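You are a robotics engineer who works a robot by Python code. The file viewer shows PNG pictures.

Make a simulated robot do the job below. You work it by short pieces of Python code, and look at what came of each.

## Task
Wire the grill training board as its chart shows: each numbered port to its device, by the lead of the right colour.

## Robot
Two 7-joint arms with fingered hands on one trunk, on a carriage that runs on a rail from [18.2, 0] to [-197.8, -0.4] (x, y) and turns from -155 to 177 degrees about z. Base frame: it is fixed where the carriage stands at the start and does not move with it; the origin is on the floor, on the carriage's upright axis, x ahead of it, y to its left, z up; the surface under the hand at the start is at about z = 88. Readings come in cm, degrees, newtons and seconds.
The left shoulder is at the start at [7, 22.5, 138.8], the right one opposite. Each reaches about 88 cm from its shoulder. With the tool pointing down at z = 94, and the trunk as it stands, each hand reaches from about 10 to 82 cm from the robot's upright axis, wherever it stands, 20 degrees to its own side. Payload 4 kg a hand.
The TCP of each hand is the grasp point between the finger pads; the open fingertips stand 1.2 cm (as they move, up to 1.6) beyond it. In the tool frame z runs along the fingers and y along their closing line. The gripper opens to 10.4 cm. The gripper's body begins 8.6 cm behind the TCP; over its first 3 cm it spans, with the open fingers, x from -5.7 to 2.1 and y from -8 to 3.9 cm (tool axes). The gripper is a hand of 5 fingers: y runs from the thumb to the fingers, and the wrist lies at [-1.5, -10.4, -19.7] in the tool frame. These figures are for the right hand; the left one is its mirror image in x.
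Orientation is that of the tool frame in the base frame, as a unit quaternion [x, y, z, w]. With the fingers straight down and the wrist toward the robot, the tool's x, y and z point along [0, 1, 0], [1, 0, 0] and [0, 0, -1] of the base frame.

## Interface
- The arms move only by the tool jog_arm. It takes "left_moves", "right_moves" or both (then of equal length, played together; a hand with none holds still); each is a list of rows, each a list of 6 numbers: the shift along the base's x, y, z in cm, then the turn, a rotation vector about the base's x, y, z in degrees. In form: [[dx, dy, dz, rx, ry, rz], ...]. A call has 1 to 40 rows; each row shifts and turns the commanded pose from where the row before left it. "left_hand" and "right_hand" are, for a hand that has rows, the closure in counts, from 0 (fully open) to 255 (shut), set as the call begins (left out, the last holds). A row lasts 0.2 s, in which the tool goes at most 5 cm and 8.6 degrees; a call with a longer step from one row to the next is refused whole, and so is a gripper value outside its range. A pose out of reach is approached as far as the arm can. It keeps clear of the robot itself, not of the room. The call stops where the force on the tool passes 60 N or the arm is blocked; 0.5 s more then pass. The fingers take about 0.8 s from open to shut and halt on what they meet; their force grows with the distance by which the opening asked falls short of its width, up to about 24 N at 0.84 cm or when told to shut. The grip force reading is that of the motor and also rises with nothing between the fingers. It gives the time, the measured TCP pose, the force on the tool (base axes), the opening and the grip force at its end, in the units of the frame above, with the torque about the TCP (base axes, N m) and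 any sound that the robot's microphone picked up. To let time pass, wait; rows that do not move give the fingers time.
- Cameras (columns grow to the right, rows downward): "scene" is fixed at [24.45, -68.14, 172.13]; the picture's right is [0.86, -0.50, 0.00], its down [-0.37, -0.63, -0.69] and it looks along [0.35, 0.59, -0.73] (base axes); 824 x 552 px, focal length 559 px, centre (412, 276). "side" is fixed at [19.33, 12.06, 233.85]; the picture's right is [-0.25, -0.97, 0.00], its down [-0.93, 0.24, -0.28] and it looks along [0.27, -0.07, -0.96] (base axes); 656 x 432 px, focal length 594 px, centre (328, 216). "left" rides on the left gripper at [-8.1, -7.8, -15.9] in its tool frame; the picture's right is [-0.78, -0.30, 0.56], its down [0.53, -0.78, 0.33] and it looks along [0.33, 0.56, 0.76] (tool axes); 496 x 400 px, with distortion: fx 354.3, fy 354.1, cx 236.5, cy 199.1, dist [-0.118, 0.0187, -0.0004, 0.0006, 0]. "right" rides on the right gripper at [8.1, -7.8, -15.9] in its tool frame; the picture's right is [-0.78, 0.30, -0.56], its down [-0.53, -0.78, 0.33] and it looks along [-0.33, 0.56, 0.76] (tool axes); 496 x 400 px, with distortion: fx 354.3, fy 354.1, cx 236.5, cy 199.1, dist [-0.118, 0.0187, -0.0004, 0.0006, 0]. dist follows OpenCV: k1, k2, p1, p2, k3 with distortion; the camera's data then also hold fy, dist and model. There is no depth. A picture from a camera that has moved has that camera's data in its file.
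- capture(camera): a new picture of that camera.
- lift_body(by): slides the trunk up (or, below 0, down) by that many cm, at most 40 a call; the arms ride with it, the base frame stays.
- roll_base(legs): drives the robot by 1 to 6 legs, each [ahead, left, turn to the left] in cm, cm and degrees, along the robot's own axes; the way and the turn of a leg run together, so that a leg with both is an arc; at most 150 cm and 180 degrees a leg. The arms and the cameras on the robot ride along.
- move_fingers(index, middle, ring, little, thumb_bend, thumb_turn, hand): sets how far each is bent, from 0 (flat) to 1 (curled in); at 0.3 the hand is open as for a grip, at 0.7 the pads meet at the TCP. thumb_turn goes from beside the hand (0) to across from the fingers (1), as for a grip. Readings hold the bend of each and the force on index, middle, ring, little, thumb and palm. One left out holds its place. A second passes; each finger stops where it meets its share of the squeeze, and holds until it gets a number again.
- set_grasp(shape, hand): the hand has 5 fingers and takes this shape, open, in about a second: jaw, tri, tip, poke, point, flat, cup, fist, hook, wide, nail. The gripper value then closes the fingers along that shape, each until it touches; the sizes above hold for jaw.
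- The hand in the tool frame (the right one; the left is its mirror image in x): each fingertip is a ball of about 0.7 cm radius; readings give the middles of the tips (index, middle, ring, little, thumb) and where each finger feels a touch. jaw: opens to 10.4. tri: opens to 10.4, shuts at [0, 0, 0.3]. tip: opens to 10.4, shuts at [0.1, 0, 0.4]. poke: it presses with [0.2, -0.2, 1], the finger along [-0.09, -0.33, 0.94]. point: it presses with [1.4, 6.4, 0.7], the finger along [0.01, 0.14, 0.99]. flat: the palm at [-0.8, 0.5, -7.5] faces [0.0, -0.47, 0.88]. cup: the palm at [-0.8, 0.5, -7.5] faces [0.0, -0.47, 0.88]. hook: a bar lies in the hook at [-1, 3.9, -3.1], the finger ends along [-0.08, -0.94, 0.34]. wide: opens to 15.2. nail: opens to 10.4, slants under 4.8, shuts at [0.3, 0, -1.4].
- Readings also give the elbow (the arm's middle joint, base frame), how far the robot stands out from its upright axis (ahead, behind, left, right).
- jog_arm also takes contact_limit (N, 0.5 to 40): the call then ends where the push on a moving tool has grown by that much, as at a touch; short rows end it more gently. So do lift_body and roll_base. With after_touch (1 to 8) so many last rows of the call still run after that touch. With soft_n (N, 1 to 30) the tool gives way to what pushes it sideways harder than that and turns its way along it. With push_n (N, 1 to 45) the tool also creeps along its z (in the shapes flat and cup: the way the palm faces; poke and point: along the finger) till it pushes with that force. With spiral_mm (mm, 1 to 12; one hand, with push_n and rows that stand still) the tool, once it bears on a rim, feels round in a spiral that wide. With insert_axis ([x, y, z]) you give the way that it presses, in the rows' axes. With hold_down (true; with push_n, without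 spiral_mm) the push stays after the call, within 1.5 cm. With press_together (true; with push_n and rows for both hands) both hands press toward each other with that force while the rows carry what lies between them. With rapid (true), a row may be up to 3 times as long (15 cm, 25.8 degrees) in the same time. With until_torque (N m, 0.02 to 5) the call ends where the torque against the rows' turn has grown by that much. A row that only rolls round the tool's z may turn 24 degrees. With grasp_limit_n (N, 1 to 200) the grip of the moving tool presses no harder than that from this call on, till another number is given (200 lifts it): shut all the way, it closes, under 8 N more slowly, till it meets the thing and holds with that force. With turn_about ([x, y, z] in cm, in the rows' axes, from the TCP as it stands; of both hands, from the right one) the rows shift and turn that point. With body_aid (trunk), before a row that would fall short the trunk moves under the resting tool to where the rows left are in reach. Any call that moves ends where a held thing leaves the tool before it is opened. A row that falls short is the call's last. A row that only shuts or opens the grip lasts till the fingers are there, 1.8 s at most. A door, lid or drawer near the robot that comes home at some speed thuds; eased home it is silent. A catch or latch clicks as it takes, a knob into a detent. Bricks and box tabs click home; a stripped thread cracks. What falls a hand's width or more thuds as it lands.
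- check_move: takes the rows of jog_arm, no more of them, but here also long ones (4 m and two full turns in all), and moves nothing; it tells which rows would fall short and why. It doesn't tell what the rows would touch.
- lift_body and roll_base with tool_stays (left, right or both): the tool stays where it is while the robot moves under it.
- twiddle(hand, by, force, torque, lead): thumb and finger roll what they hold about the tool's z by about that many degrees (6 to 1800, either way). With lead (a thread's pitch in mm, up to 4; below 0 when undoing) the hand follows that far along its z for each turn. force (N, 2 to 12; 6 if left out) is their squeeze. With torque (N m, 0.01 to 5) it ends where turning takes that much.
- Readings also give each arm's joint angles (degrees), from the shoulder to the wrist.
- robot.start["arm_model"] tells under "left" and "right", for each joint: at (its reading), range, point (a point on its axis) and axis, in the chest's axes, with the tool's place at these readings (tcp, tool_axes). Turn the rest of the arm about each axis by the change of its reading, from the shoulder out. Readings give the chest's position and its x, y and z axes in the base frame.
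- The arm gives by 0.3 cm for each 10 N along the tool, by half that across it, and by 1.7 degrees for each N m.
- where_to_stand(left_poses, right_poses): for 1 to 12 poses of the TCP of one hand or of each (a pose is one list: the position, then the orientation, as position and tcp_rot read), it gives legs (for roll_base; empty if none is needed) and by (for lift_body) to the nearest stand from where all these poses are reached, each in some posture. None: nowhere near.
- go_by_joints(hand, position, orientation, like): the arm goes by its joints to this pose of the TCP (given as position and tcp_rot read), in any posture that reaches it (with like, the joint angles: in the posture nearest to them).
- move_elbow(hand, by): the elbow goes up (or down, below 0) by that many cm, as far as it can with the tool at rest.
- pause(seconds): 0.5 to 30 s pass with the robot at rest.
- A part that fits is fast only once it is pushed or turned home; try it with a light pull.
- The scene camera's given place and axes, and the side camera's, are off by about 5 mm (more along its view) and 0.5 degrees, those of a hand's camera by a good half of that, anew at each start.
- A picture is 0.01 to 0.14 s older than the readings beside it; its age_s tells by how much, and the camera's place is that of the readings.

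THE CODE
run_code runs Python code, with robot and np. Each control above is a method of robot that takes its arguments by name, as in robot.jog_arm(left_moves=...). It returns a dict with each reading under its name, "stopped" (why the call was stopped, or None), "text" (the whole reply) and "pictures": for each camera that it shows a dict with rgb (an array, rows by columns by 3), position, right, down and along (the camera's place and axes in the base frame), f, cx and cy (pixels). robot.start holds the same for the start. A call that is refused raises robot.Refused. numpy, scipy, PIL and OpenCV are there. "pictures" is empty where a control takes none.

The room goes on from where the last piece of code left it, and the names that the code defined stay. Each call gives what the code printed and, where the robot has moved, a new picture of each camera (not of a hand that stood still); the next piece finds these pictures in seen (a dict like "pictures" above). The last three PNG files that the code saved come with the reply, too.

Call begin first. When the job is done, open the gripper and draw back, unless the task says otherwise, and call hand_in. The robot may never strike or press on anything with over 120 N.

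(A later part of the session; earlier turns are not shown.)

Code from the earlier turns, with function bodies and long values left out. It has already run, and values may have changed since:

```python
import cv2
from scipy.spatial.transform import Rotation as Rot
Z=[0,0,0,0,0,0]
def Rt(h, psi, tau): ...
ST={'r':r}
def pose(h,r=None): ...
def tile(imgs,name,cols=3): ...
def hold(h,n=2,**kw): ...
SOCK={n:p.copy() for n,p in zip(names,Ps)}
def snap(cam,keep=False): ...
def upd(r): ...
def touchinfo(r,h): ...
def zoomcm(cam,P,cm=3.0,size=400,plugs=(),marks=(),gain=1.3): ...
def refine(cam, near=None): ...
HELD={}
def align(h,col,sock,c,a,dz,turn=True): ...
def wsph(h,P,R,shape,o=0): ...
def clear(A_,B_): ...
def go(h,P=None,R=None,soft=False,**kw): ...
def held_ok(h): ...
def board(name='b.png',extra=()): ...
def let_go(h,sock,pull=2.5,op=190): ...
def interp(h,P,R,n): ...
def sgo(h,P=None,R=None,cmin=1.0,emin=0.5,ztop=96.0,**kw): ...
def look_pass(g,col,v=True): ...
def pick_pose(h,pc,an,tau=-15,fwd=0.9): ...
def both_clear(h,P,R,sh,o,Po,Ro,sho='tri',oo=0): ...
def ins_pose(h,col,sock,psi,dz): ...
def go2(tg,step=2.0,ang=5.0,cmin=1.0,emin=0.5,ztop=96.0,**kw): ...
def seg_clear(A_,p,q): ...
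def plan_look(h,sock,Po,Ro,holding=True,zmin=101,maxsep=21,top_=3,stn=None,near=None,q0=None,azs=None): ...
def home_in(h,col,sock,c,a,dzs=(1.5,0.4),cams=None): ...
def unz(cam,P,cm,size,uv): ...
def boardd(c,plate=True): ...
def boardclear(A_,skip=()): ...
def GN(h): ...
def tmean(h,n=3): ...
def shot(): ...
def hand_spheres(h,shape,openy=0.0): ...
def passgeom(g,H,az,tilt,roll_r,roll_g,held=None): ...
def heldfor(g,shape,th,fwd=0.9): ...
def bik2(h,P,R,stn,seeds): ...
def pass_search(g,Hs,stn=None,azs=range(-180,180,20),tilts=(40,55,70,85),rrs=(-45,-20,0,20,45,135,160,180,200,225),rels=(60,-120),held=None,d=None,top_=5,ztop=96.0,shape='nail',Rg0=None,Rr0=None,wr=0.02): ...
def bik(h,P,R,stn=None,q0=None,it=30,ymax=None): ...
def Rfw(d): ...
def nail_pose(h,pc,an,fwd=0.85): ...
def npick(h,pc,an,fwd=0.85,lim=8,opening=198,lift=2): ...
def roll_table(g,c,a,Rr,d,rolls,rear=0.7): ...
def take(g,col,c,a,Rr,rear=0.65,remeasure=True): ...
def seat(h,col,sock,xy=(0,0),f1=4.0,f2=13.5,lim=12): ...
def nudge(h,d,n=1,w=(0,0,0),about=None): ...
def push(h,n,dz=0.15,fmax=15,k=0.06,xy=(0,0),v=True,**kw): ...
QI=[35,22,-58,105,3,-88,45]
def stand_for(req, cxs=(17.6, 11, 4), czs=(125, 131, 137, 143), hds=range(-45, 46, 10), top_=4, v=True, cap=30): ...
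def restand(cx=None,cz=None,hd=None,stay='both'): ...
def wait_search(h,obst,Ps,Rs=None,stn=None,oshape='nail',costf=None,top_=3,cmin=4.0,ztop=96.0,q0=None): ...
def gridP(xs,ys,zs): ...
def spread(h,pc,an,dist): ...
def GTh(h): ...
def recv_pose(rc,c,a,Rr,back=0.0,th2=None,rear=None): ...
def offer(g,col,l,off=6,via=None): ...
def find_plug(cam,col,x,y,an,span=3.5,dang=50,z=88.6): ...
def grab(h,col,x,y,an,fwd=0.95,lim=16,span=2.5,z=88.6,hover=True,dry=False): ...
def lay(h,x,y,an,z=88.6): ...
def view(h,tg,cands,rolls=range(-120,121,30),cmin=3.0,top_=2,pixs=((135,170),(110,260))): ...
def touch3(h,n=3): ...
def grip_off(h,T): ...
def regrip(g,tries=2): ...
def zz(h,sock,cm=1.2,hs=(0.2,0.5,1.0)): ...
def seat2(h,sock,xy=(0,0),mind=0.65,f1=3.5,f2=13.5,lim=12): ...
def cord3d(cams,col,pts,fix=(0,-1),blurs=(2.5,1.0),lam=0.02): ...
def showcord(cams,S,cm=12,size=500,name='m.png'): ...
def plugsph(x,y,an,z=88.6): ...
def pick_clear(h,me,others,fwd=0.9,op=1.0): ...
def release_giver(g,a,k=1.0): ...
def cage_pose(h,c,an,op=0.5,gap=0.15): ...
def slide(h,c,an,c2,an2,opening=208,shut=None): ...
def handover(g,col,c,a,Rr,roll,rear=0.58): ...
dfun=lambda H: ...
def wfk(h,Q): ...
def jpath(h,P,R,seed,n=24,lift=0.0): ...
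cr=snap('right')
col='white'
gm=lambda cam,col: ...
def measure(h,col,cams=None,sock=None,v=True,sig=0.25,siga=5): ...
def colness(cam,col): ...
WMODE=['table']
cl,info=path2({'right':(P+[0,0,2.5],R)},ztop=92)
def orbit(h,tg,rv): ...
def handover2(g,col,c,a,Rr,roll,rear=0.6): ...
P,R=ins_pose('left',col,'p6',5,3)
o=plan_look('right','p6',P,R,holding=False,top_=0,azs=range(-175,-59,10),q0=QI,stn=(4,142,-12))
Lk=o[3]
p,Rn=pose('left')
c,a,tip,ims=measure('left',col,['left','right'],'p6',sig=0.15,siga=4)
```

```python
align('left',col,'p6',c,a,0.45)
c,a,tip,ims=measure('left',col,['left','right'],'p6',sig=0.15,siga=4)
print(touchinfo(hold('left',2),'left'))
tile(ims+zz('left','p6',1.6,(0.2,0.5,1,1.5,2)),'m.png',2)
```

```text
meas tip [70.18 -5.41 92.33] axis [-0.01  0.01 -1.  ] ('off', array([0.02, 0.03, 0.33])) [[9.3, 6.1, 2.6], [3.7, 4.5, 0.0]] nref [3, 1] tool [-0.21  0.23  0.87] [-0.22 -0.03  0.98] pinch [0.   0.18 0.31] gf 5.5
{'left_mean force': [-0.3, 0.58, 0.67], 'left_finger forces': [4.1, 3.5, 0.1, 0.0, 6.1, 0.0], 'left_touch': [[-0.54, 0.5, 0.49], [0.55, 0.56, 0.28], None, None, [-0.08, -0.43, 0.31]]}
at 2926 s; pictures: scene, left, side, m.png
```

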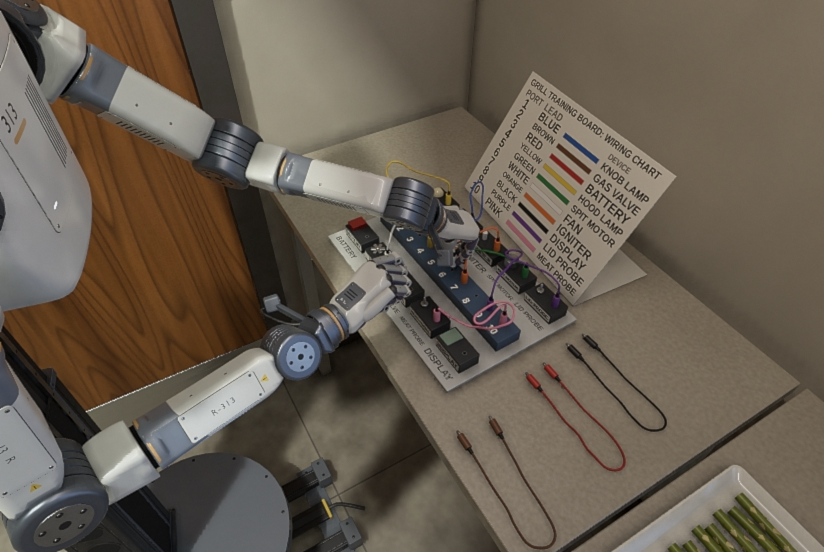

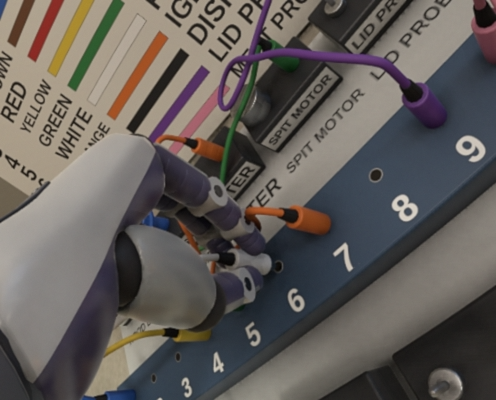

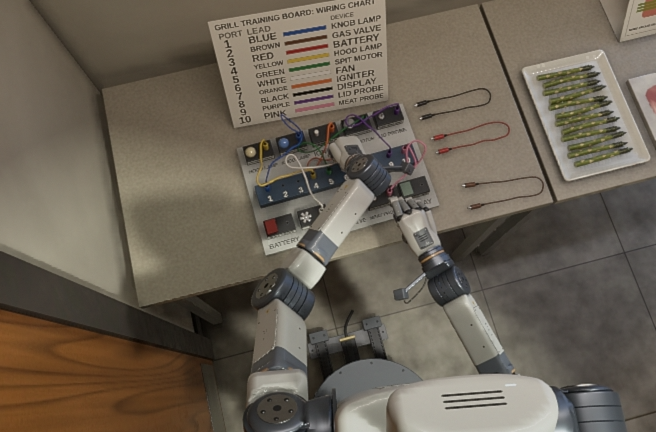

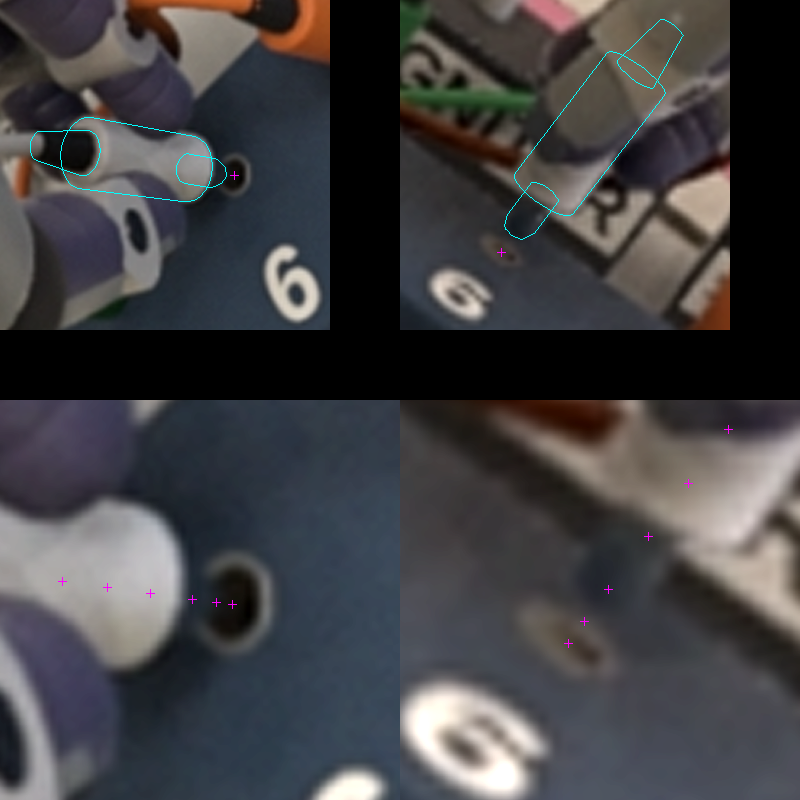

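```python
s=seat2('left','p6',xy=(-0.02,0.0),mind=0.6,f2=15)
tile(zz('left','p6',2.0),'m.png',2)
if s:
    print(let_go('left','p6'))
    p=pose('left')[0]
    go('left',p+[-0.5,-1.0,4],None,step=1,v=False,contact_limit=3)
    go('left',[69,-8,111],None,step=1.5,v=False,contact_limit=3)
```

```text
entered 0.71 {'left_mean force': [0.12, 0.56, 3.52], 'left_finger forces': [3.9, 3.9, 0.0, 0.0, 6.5, 0.1], 'left_touch': [[-0.59, 0.48, 0.5], [0.47, 0.48, 0.29], None, None, [0.05, -0.36, 0.3]]}
0 [70.16 -5.36 94.71] F [-0.02  0.77  4.61] ff [7.7, 8.6, 11.9] ty [0.52, 0.57, -0.32]
1 [70.22 -5.53 94.6 ] F [-0.48  0.2   6.08] ff [8.0, 8.6, 12.0] ty [0.55, 0.62, -0.39]
2 [70.26 -5.55 94.56] F [-0.55 -0.27  7.1 ] ff [7.9, 8.8, 12.6] ty [0.57, 0.61, -0.37]
3 [70.21 -5.41 94.45] F [-0.25  0.15  8.2 ] ff [8.1, 9.1, 12.6] ty [0.51, 0.59, -0.41]
4 [70.24 -5.46 94.4 ] F [-0.51  0.59  9.19] ff [7.6, 9.3, 13.0] ty [0.47, 0.57, -0.41]
5 [70.23 -5.46 94.35] F [-0.13  0.62 10.67] ff [7.9, 9.5, 13.4] ty [0.48, 0.6, -0.41]
6 [70.2  -5.51 94.3 ] F [-0.31  0.73 11.98] ff [7.5, 9.9, 13.5] ty [0.47, 0.54, -0.46]
  >> heard: snap
7 [70.03 -5.47 94.08] F [-0.34  0.49 10.2 ] ff [8.0, 9.6, 13.3] ty [0.53, 0.55, -0.45]
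snap travel 1.39
pull [-1.2, -1.03, -4.18] rose -0.06 gf 12.1
open 2.84 [0.0, 0.0, 0.0, 0.0, 0.0, 0.0]
[70.13 -5.24 98.34] None
True
at 2954 s; pictures: scene, left, side, m.png
```

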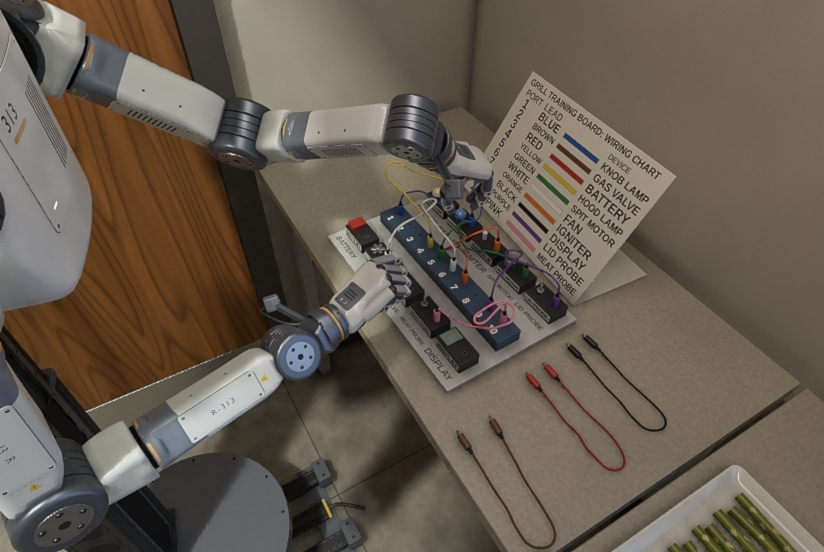

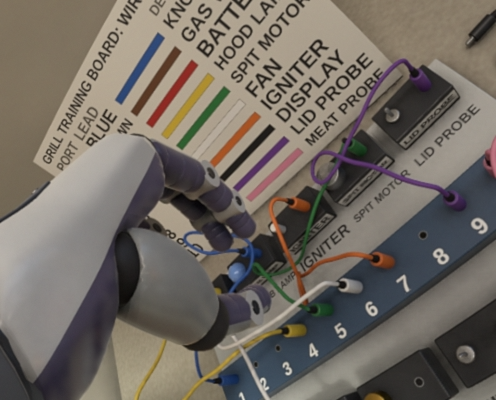

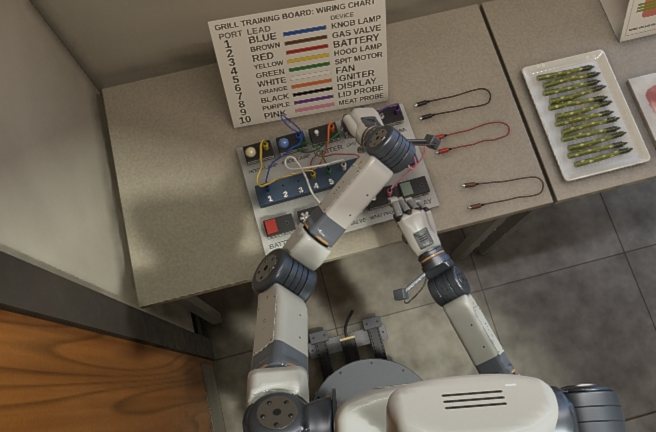

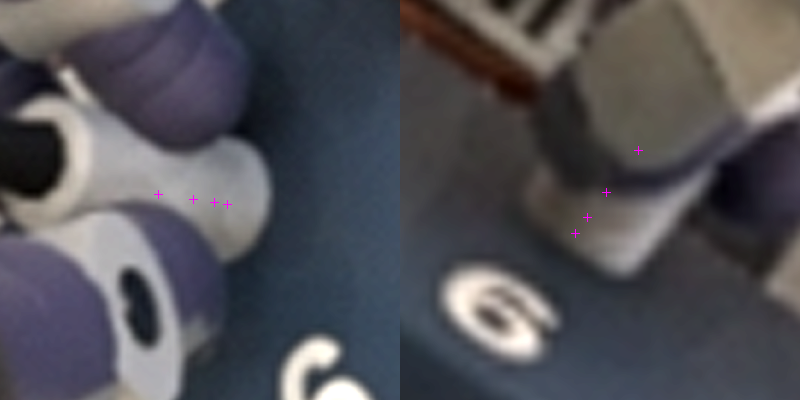

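```python
go2({'left':([60,-2,119],Rt('left',0,-15)),'right':([50,-24,108],None)},ztop=99)
go2({'left':([50,18,116],Rt('left',0,10)),'right':([50,-20,108],Rt('right',5,35))},ztop=99)
cl=snap('left');cr=snap('right')
board('b.png',[cv2.resize(cr['rgb'],(744,600)),cv2.resize(cl['rgb'],(744,600))])
```

```text
path: hands 11.3 (end 17.9) | left marg -3 ely 21 env [21.9 10.9 24.8 24.5] | right marg 28 ely -25 env [11.8  5.1 36.8 58.4]
left p [ 60.11  -1.99 119.12] z [ 0.    0.26 -0.97] y [ 1. -0.  0.] F [0.0, 0.2, 0.3] w 2.79 gf 0.1 q [60.5, 19.8, -60.6, 104.0, 22.3, -115.3, 60.8] elb [44.88, 24.05, 126.96] stop: None
right p [ 49.92 -24.17 108.01] z [ 0.79  0.14 -0.59] y [0.57 0.17 0.8 ] F [0.5, 0.3, 0.4] w 2.24 gf 0.1 q [-11.8, 27.4, -18.5, 113.7, -19.3, -2.1, 37.4] elb [-2.45, -37.41, 111.83] stop: None
path: hands 18.2 (end 32.3) | left marg 1 ely 49 env [26.8 16.5 36.3 -3. ] | right marg 25 ely -37 env [17.9 10.3 39.9 70.2]
Traceback (most recent call last):
  File "code365", line 2, in <module>
    go2({'left':([50,18,116],Rt('left',0,10)),'right':([50,-20,108],Rt('right',5,35))},ztop=99)
    ~~~^^^^^^^^^^^^^^^^^^^^^^^^^^^^^^^^^^^^^^^^^^^^^^^^^^^^^^^^^^^^^^^^^^^^^^^^^^^^^^^^^^^^^^^^
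  File "code111", line 8, in go2
    if (e[1:]<np.minimum(emin,e[0]-0.05)).any(): raise RuntimeError('env %s %s'%(h,e.min(1).round(1)))
                                                 ^^^^^^^^^^^^^^^^^^^^^^^^^^^^^^^^^^^^^^^^^^^^^^^^^^^^^
RuntimeError: env left [18.8 18.  15.  12.2  9.3  6.6  4.   1.8 -0.3 -2.  -3.   6.3]
at 2958 s; pictures: scene, right, left, side
```

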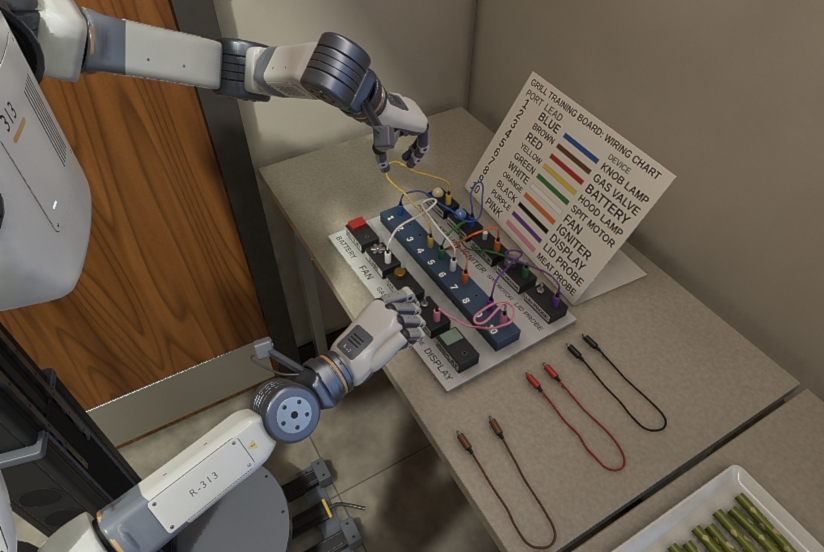

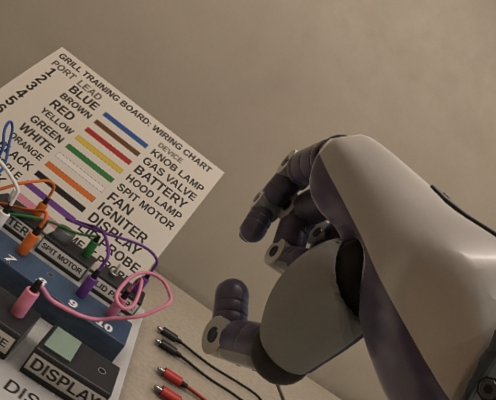

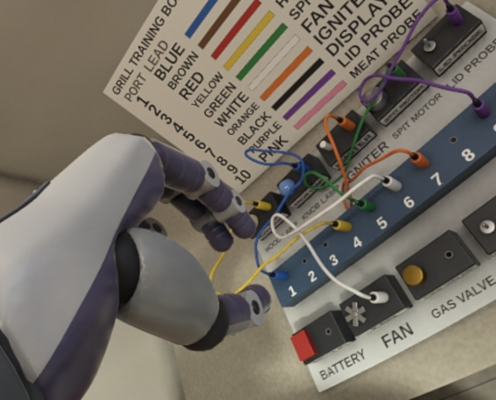

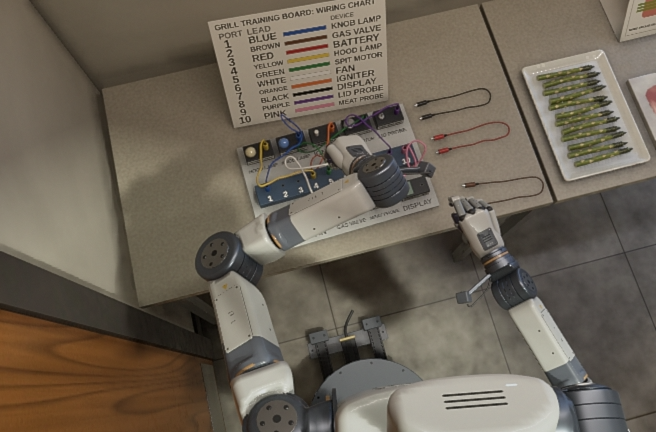

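```python
cs=[snap('side'),snap('scene'),refine(snap('left'))]
C0=np.array([69,6,97.])
ims=[]
for k in cs:
    ims.append(zoomcm(k,C0,16,640,[],[SOCK[s]+[0,0,z] for s in('p2','p3','bat') for z in(0,4,8,12)],gain=1.2))
tile(ims,'m.png',3)
```

```text
at 2958 s; pictures: m.png
```

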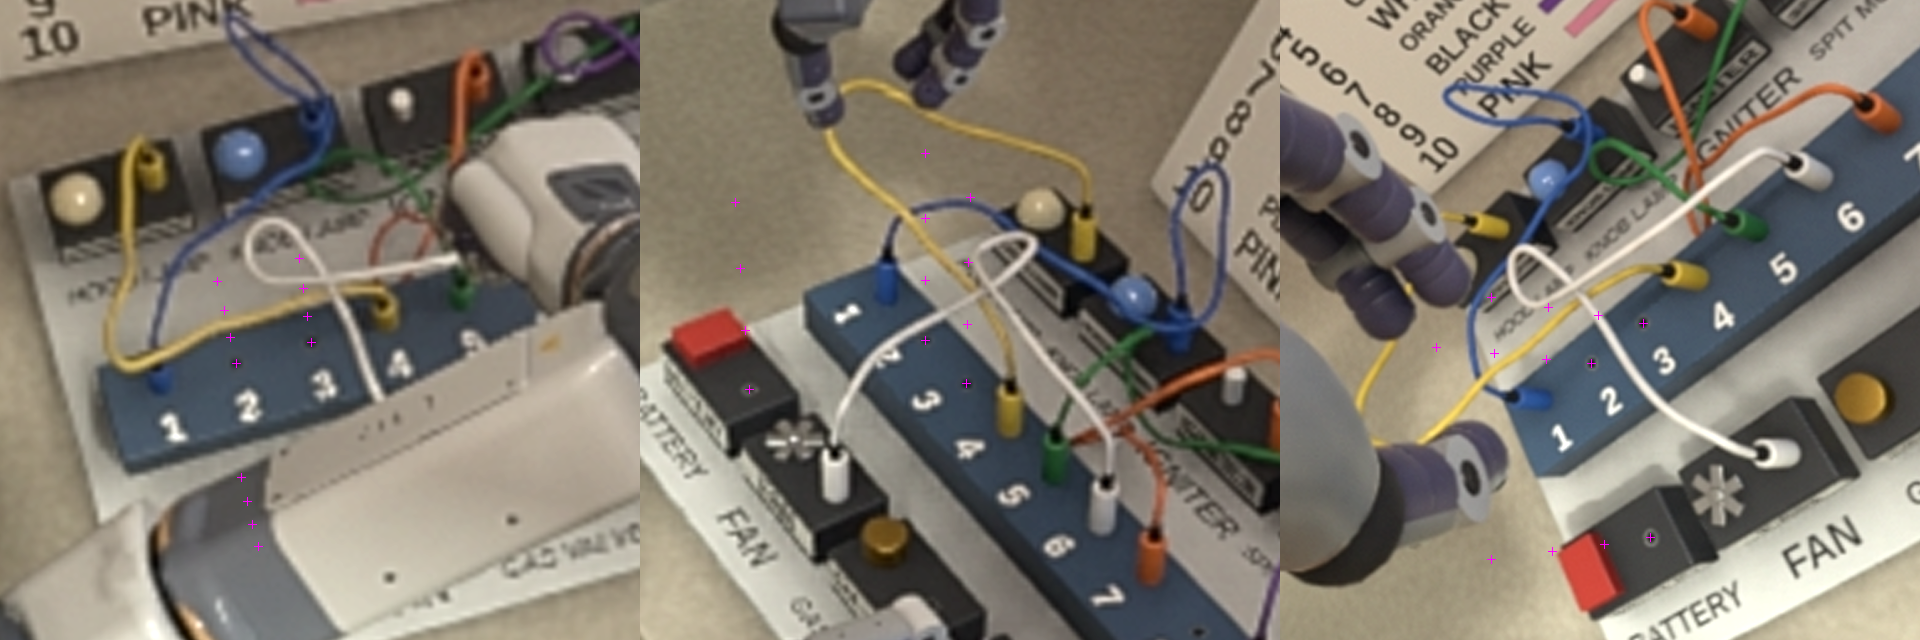

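```python
WMODE[0]='table'
wp=[[60.2,2.9,96],[61,3,98.5],[64.5,3.5,100.5],[69,4.6,101.5],[72.5,5.8,102],[73,8,101],[70.8,8,100],[69.8,4,100],[69.7,-1,99.5],[70,-4.6,98],[70.2,-5.4,96]]
yp=[[69.9,2.5,96],[70,3.6,98.3],[69.8,8,99.8],[68.6,13,100.5],[68,16.5,101.5],[70.5,17.5,102.5],[74,15,101.5],[78,13.5,100],[80.2,12.8,98],[80.5,12.4,96]]
wp,WS=cord3d(cs,'white',wp,blurs=(3,1.5,1.0));yp,YS=cord3d(cs,'yellow',yp,blurs=(3,1.5,1.0))
print(wp.round(1),np.linalg.norm(np.diff(WS,axis=0),axis=1).sum());print(yp.round(1),np.linalg.norm(np.diff(YS,axis=0),axis=1).sum())
tile([zoomcm(k,C0,16,640,[],list(WS[::3])+list(YS[::3]),gain=1.2) for k in cs],'m.png',3)
```

```text
[[ 60.2   2.9  96. ]
 [ 63.6   4.3 100. ]
 [ 64.    4.4 100. ]
 [ 71.6   5.6  99.3]
 [ 72.7   6.5 100.7]
 [ 70.7   6.2 102.2]
 [ 70.6   5.9 102.7]
 [ 69.6   4.8 101.6]
 [ 69.7  -3.7  99.2]
 [ 69.9  -4.4  98.9]
 [ 70.2  -5.4  96. ]] 36.13843278079929
[[ 69.9   2.5  96. ]
 [ 69.5   4.3  98.7]
 [ 68.2  11.2 100.9]
 [ 67.7  14.5 100.9]
 [ 68.7  15.9 101.8]
 [ 74.8  13.9 101.5]
 [ 80.   12.2  93.9]
 [ 80.6  12.7  93.2]
 [ 80.5  12.4  93.6]
 [ 80.5  12.4  96. ]] 37.812742576196555
at 2958 s; pictures: m.png
```

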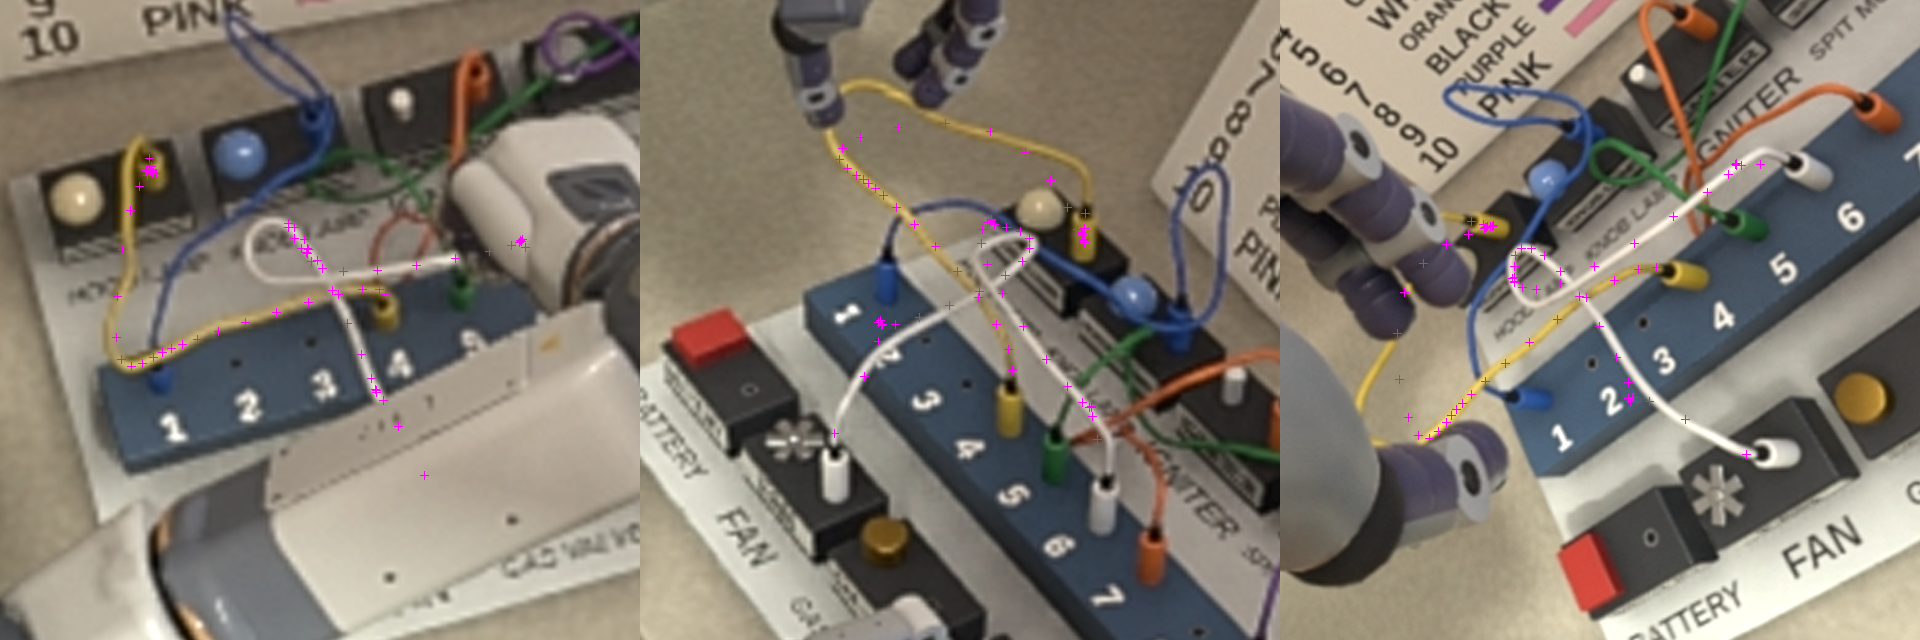

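```python
R0=Rt('left',0,0)
sgo('left',[69.3,-0.3,106],R0,v=False,ztop=96,left_hand=178)
o=view('right',[68,0,100],gridP((42,48),(-16,-24),(108,114)),top_=3)
go('left',[69.3,-0.3,99.0],R0,step=0.8,v=False,contact_limit=3)
tile([zoomcm(snap(n),np.array([69.5,0,100]),8,500) for n in('left','scene')],'m.png')
```

```text
path: hands 16.8 (end 18.0) | left marg 1 ely 30 env [16.9  8.9 22.  15.9]
3.3 [ 65.4 -10.8 102.1] (48, -16, 108) occ 4.4 clr 6.9
3.4 [ 65.4  -8.3 106.1] (48, -16, 108) occ 4.4 clr 4.4
3.4 [ 65.4  -9.8 103.3] (48, -16, 108) occ 4.4 clr 8.0
at 2963 s; pictures: scene, left, side, m.png
```

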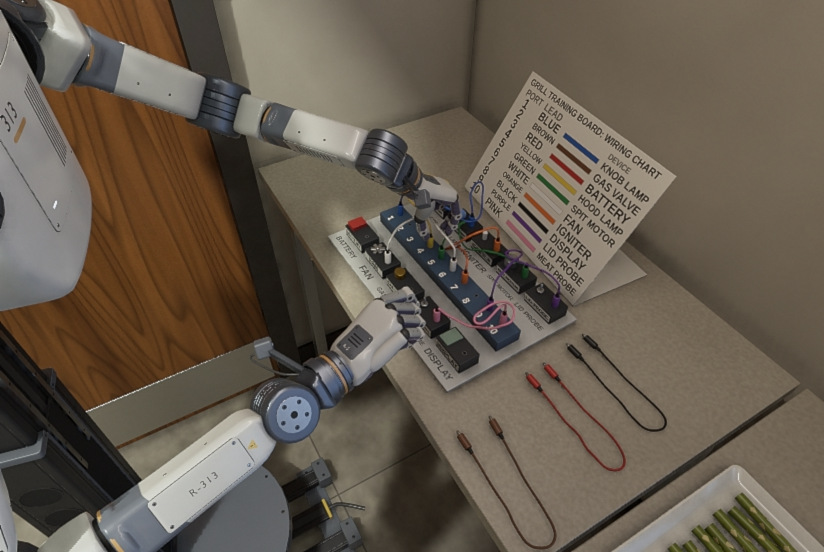

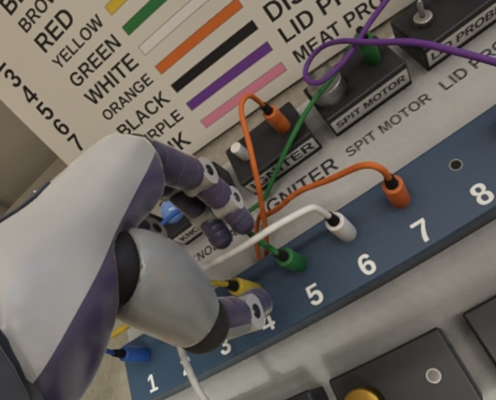

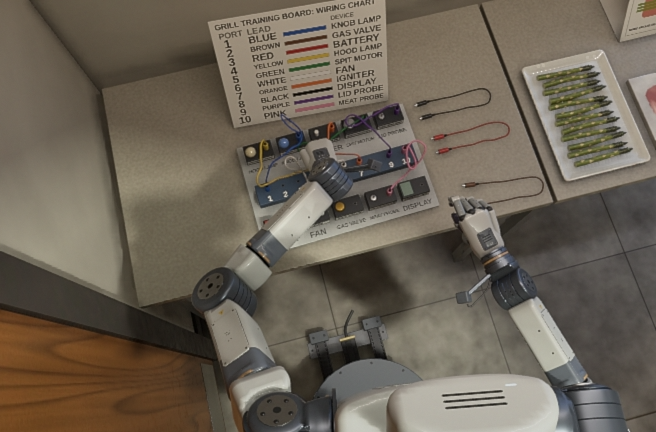

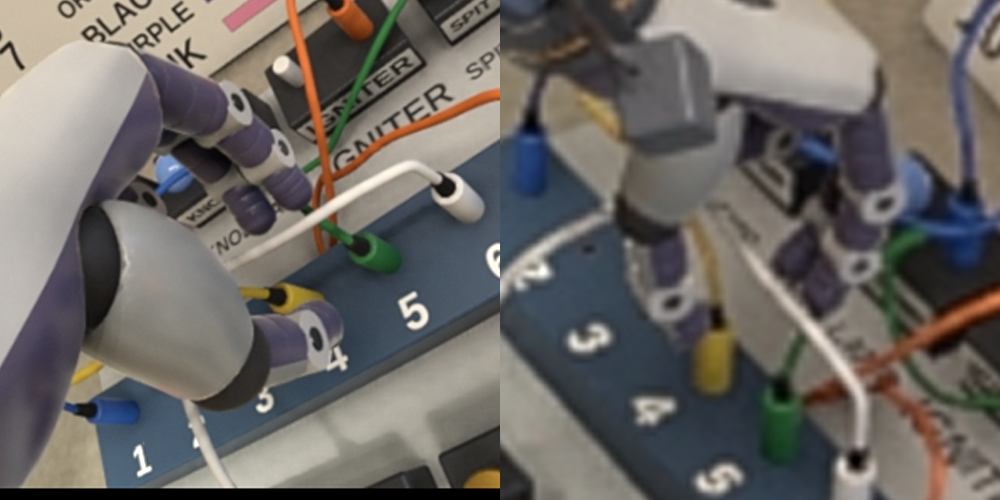

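```python
r=hold('left',5,left_hand=255,grasp_limit_n=4);print(touchinfo(r,'left'))
ims=[zoomcm(snap('scene'),np.array([65,-2,100]),14,500)]
for P in([68,-1,103],[63,-4,104],[58.5,-7,102]):
    sgo('left',P,Rt('left',0,-10),step=1.0,v=False,contact_limit=3,ztop=96);r=hold('left',2);print(P,r['left_mean force'])
    ims.append(zoomcm(snap('scene'),np.array([65,-2,100]),14,500))
tile(ims,'m.png',2)
```

```text
{'left_mean force': [-0.03, -0.02, -0.09], 'left_finger forces': [0.1, 0.0, 0.0, 0.0, 0.0, 0.0]}
path: hands 13.1 (end 13.1) | left marg 31 ely 27 env [ 9.9  1.9 19.3 18.5]
  >> stopped in row 4 (left hand): the force on the tool changed by as much as was asked; the commanded pose now lies on the row's line, as far along as the tool got
STOPPED stopped in row 4 (left hand): the force on the tool changed by as much as was asked; the commanded pose now lies on the row's line, as far along as the tool got
Traceback (most recent call last):
  File "code369", line 4, in <module>
    sgo('left',P,Rt('left',0,-10),step=1.0,v=False,contact_limit=3,ztop=96);r=hold('left',2);print(P,r['left_mean force'])
    ~~~^^^^^^^^^^^^^^^^^^^^^^^^^^^^^^^^^^^^^^^^^^^^^^^^^^^^^^^^^^^^^^^^^^^^
  File "code102", line 23, in sgo
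    return go(h,P,R,**kw)
  File "code48", line 5, in go
    if r['stopped'] and not soft: raise RuntimeError('stopped: '+r['stopped'])
                                  ^^^^^^^^^^^^^^^^^^^^^^^^^^^^^^^^^^^^^^^^^^^^
RuntimeError: stopped: stopped in row 4 (left hand): the force on the tool changed by as much as was asked; the commanded pose now lies on the row's line, as far along as the tool got
at 2967 s; pictures: scene, left, side
```

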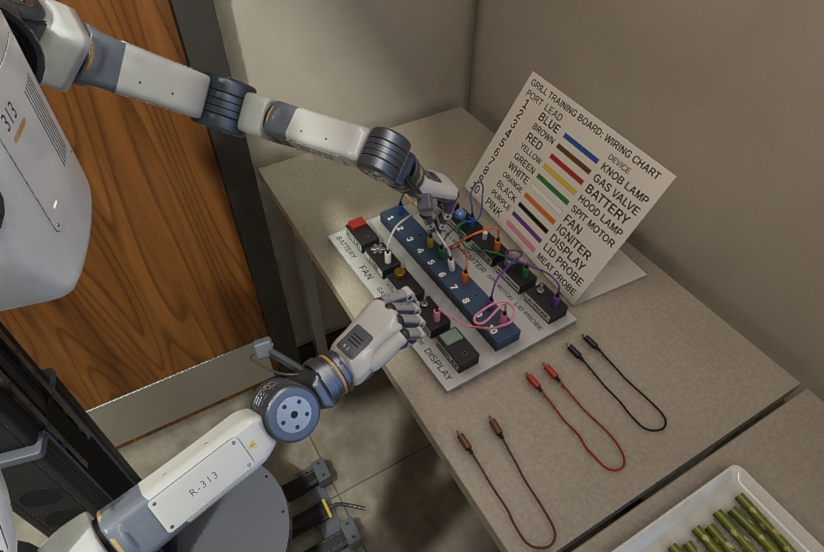

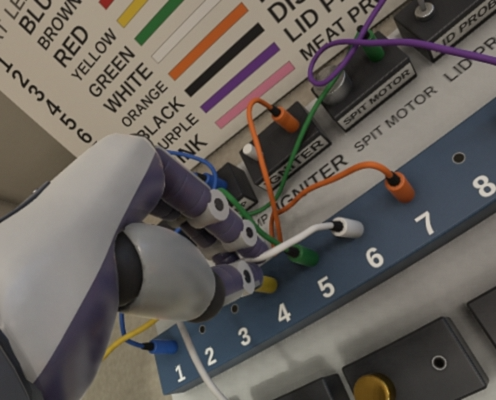

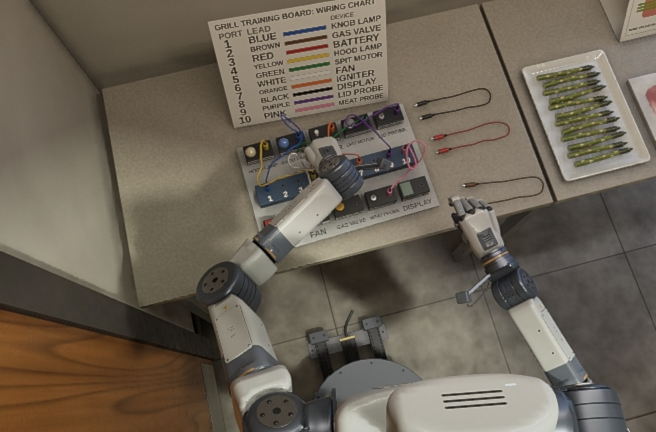

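```python
print(pose('left')[0],touchinfo(hold('left',2),'left'))
go('left',[68.5,-1,99.3],R0,step=0.6,v=False,contact_limit=4)
go('left',[65.8,-2,99.3],R0,step=0.6,v=False,contact_limit=3);print(touchinfo(hold('left',2),'left'))
hold('left',4,left_hand=205)
print(boardclear(wsph('left',np.array([65.8,-2,96.8]),R0,'tri',0.8)))
go('left',[65.8,-2,96.8],R0,step=0.5,v=False,contact_limit=3);print(touchinfo(hold('left',2),'left'))
tile([zoomcm(snap(n),np.array([66,-2,98]),8,500) for n in('left','scene')],'m.png')
```

```text
[ 68.81  -0.5  100.46] {'left_mean force': [0.74, -0.73, -1.18], 'left_finger forces': [0.0, 0.1, 0.0, 0.1, 0.1, 0.1]}
  >> stopped in row 5 (left hand): the force on the tool changed by as much as was asked; the commanded pose now lies on the row's line, as far along as the tool got
STOPPED stopped in row 5 (left hand): the force on the tool changed by as much as was asked; the commanded pose now lies on the row's line, as far along as the tool got
Traceback (most recent call last):
  File "code370", line 3, in <module>
    go('left',[65.8,-2,99.3],R0,step=0.6,v=False,contact_limit=3);print(touchinfo(hold('left',2),'left'))
    ~~^^^^^^^^^^^^^^^^^^^^^^^^^^^^^^^^^^^^^^^^^^^^^^^^^^^^^^^^^^^
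  File "code48", line 5, in go
    if r['stopped'] and not soft: raise RuntimeError('stopped: '+r['stopped'])
                                  ^^^^^^^^^^^^^^^^^^^^^^^^^^^^^^^^^^^^^^^^^^^^
RuntimeError: stopped: stopped in row 5 (left hand): the force on the tool changed by as much as was asked; the commanded pose now lies on the row's line, as far along as the tool got
at 2971 s; pictures: scene, left, side
```

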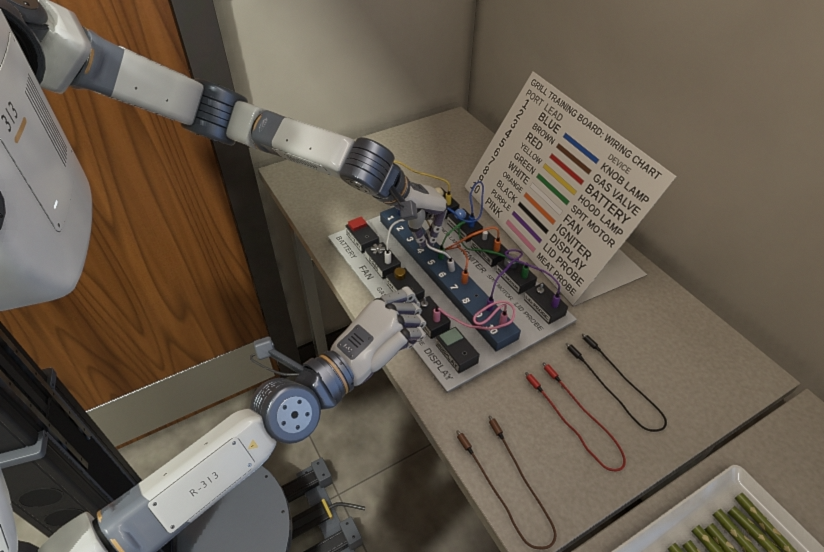

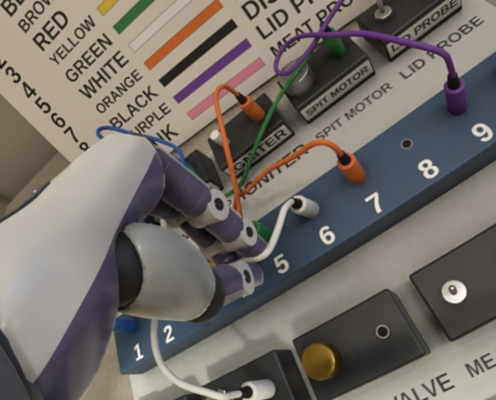

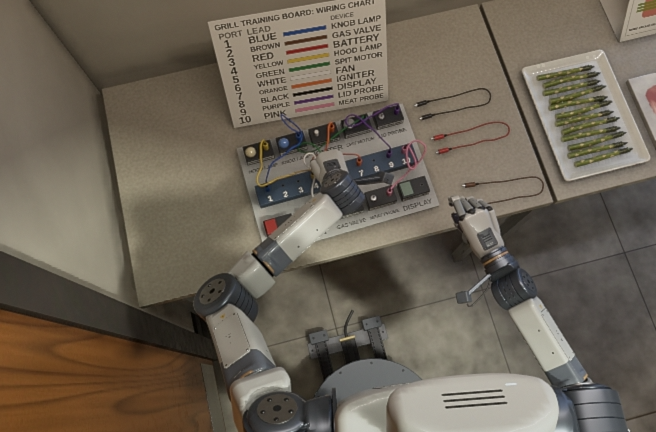

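```python
print(pose('left')[0],touchinfo(hold('left',3),'left'),ST['r']['left_grip_width'],ST['r']['left_grip_force'])
tile([zoomcm(snap(n),np.array([66.5,-1,99]),9,600) for n in('left','scene','side')],'m.png')
```

```text
[66.09 -1.82 99.17] {'left_mean force': [2.18, -0.61, -1.38], 'left_finger forces': [0.0, 0.0, 0.0, 0.1, 0.1, 0.0]} 0.02 4.1
at 2971 s; pictures: scene, side, m.png
```

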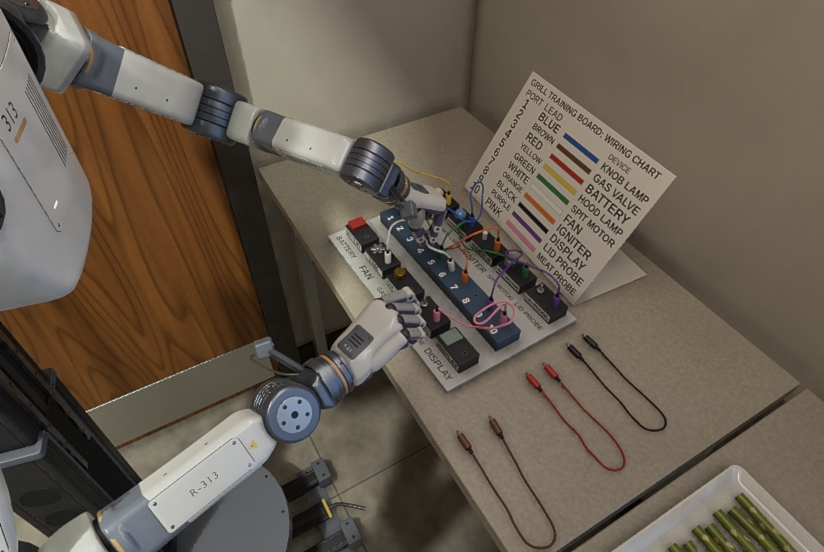

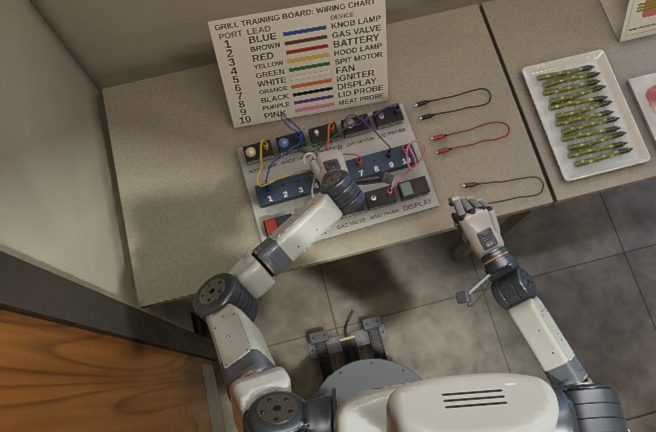

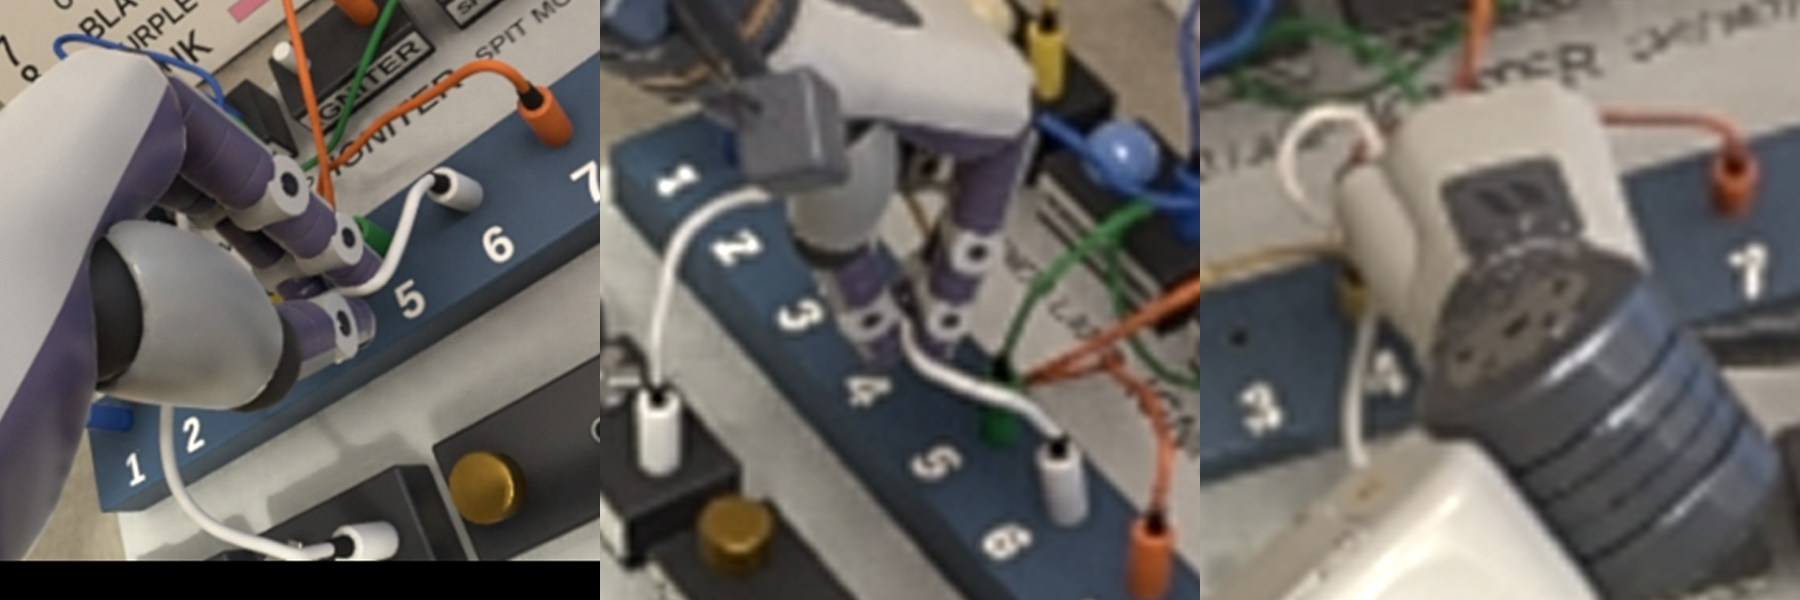

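```python
r=hold('left',4,left_hand=212);print(touchinfo(r,'left'))
print(boardclear(wsph('left',np.array([65.6,-2,96.8]),R0,'tri',0.6)))
go('left',[65.8,-2,96.8],R0,step=0.5,v=False,contact_limit=4);print(touchinfo(hold('left',3),'left'))
ims=[zoomcm(snap(n),np.array([66,-2,98]),8,500) for n in('left','scene')]
r=hold('left',5,left_hand=250);print(touchinfo(r,'left'))
tile(ims+[zoomcm(snap(n),np.array([66,-2,98]),8,500) for n in('left','scene')],'m.png',2)
```

```text
{'left_mean force': [0.57, 0.13, -0.18], 'left_finger forces': [0.1, 0.1, 0.0, 0.2, 0.0, 0.0]}
[('p5_p', 1.74), ('gas_f', 2.56)]
{'left_mean force': [-0.01, 0.08, 0.68], 'left_finger forces': [0.1, 0.0, 0.0, 0.1, 0.0, 0.0]}
{'left_mean force': [0.38, -0.17, -0.31], 'left_finger forces': [0.1, 0.0, 0.1, 0.0, 0.0, 0.0]}
at 2977 s; pictures: scene, left, side, m.png
```

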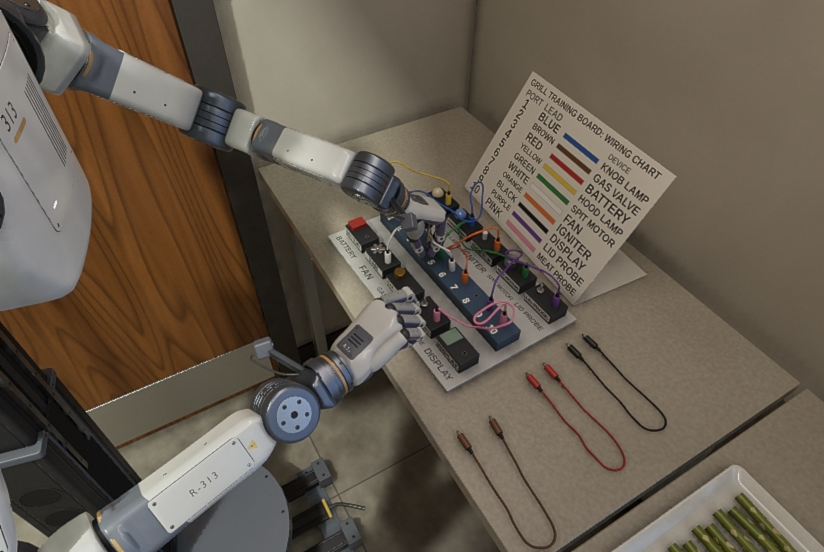

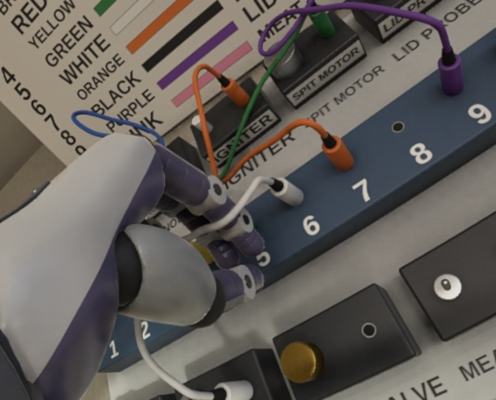

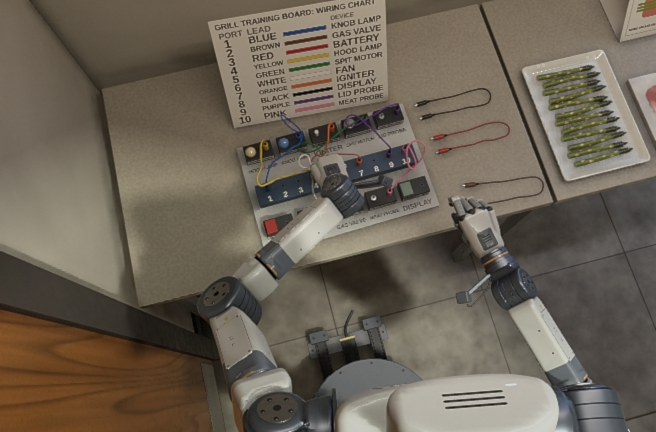

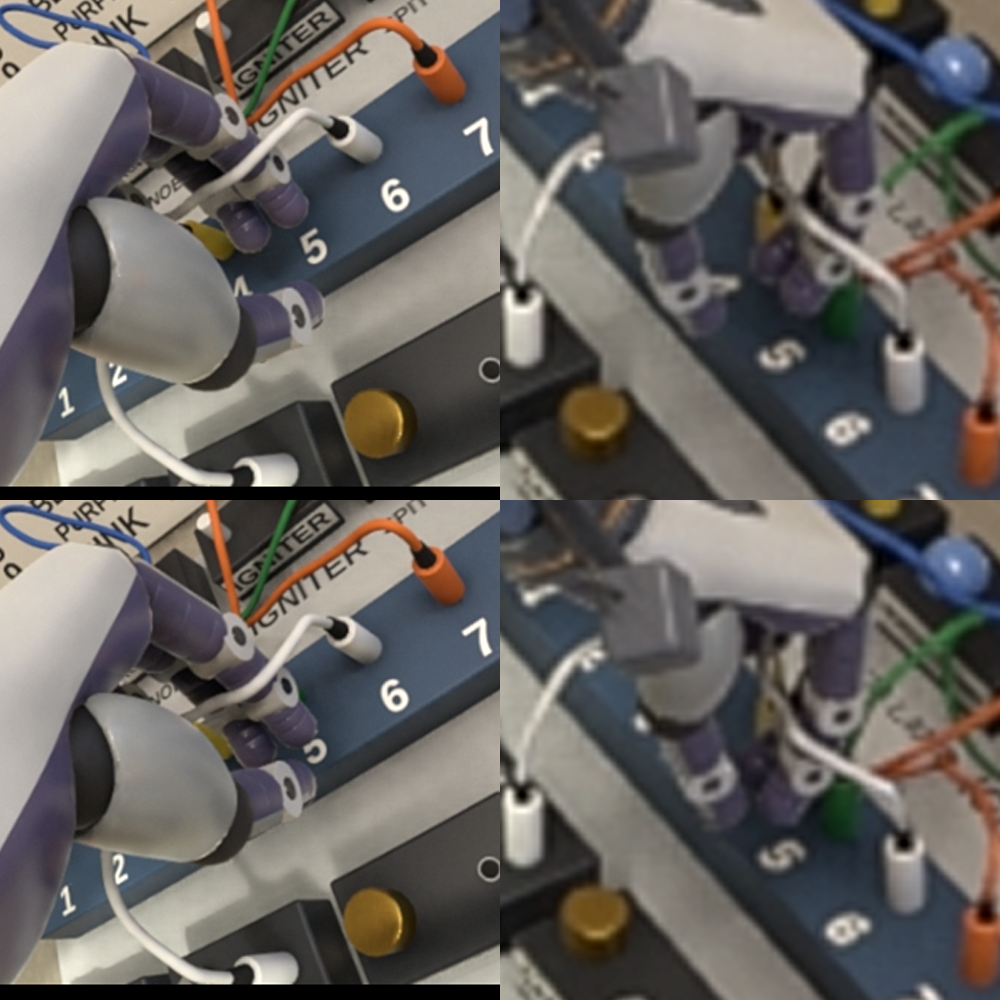

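```python
def drag(h,pts,R=None,fmax=3.5,step=1.0):
    for P in pts:
        P=np.array(P,float)
        while True:
            p,Rn=pose(h);d=P-p;n=np.linalg.norm(d)
            if n<0.35: break
            k=min(1,step*1.5/n);w=np.zeros(3) if R is None else Rot.from_matrix(R@Rn.T).as_rotvec(degrees=True)*k
            w=w*min(1,8/max(1e-6,np.linalg.norm(w)))
            r=upd(robot.jog_arm(**{h+'_moves':[[*map(float,d*k),*map(float,w)],Z,Z,Z]}));F=np.array(r[h+'_mean force'])
            if np.linalg.norm(F)>fmax or r['stopped']: print('force',F,'at',pose(h)[0]);return False
        print(pose(h)[0],ST['r'].get(h+'_mean force'))
    return True
print(bik('left',np.array([57,-7,98.]),R0)['marg'],clear(wsph('left',np.array([57,-7,98.]),R0,'tri',0),wsph('right',*pose('right'),'nail',1)))
ims=[]
for P in([62,-4,97.8],[57,-7,98]):
    ok=drag('left',[P],R0);ims.append(zoomcm(snap('scene'),np.array([63,-2,99]),14,500));ims.append(zoomcm(snap('side'),np.array([63,-2,99]),14,500))
    if not ok: break
tile(ims,'m.png',2)
```

```text
[30.47] 4.969544569163904
force [ 5.24 -0.03 -4.75] at [63.53 -3.28 97.32]
at 2980 s; pictures: scene, left, side, m.png
```

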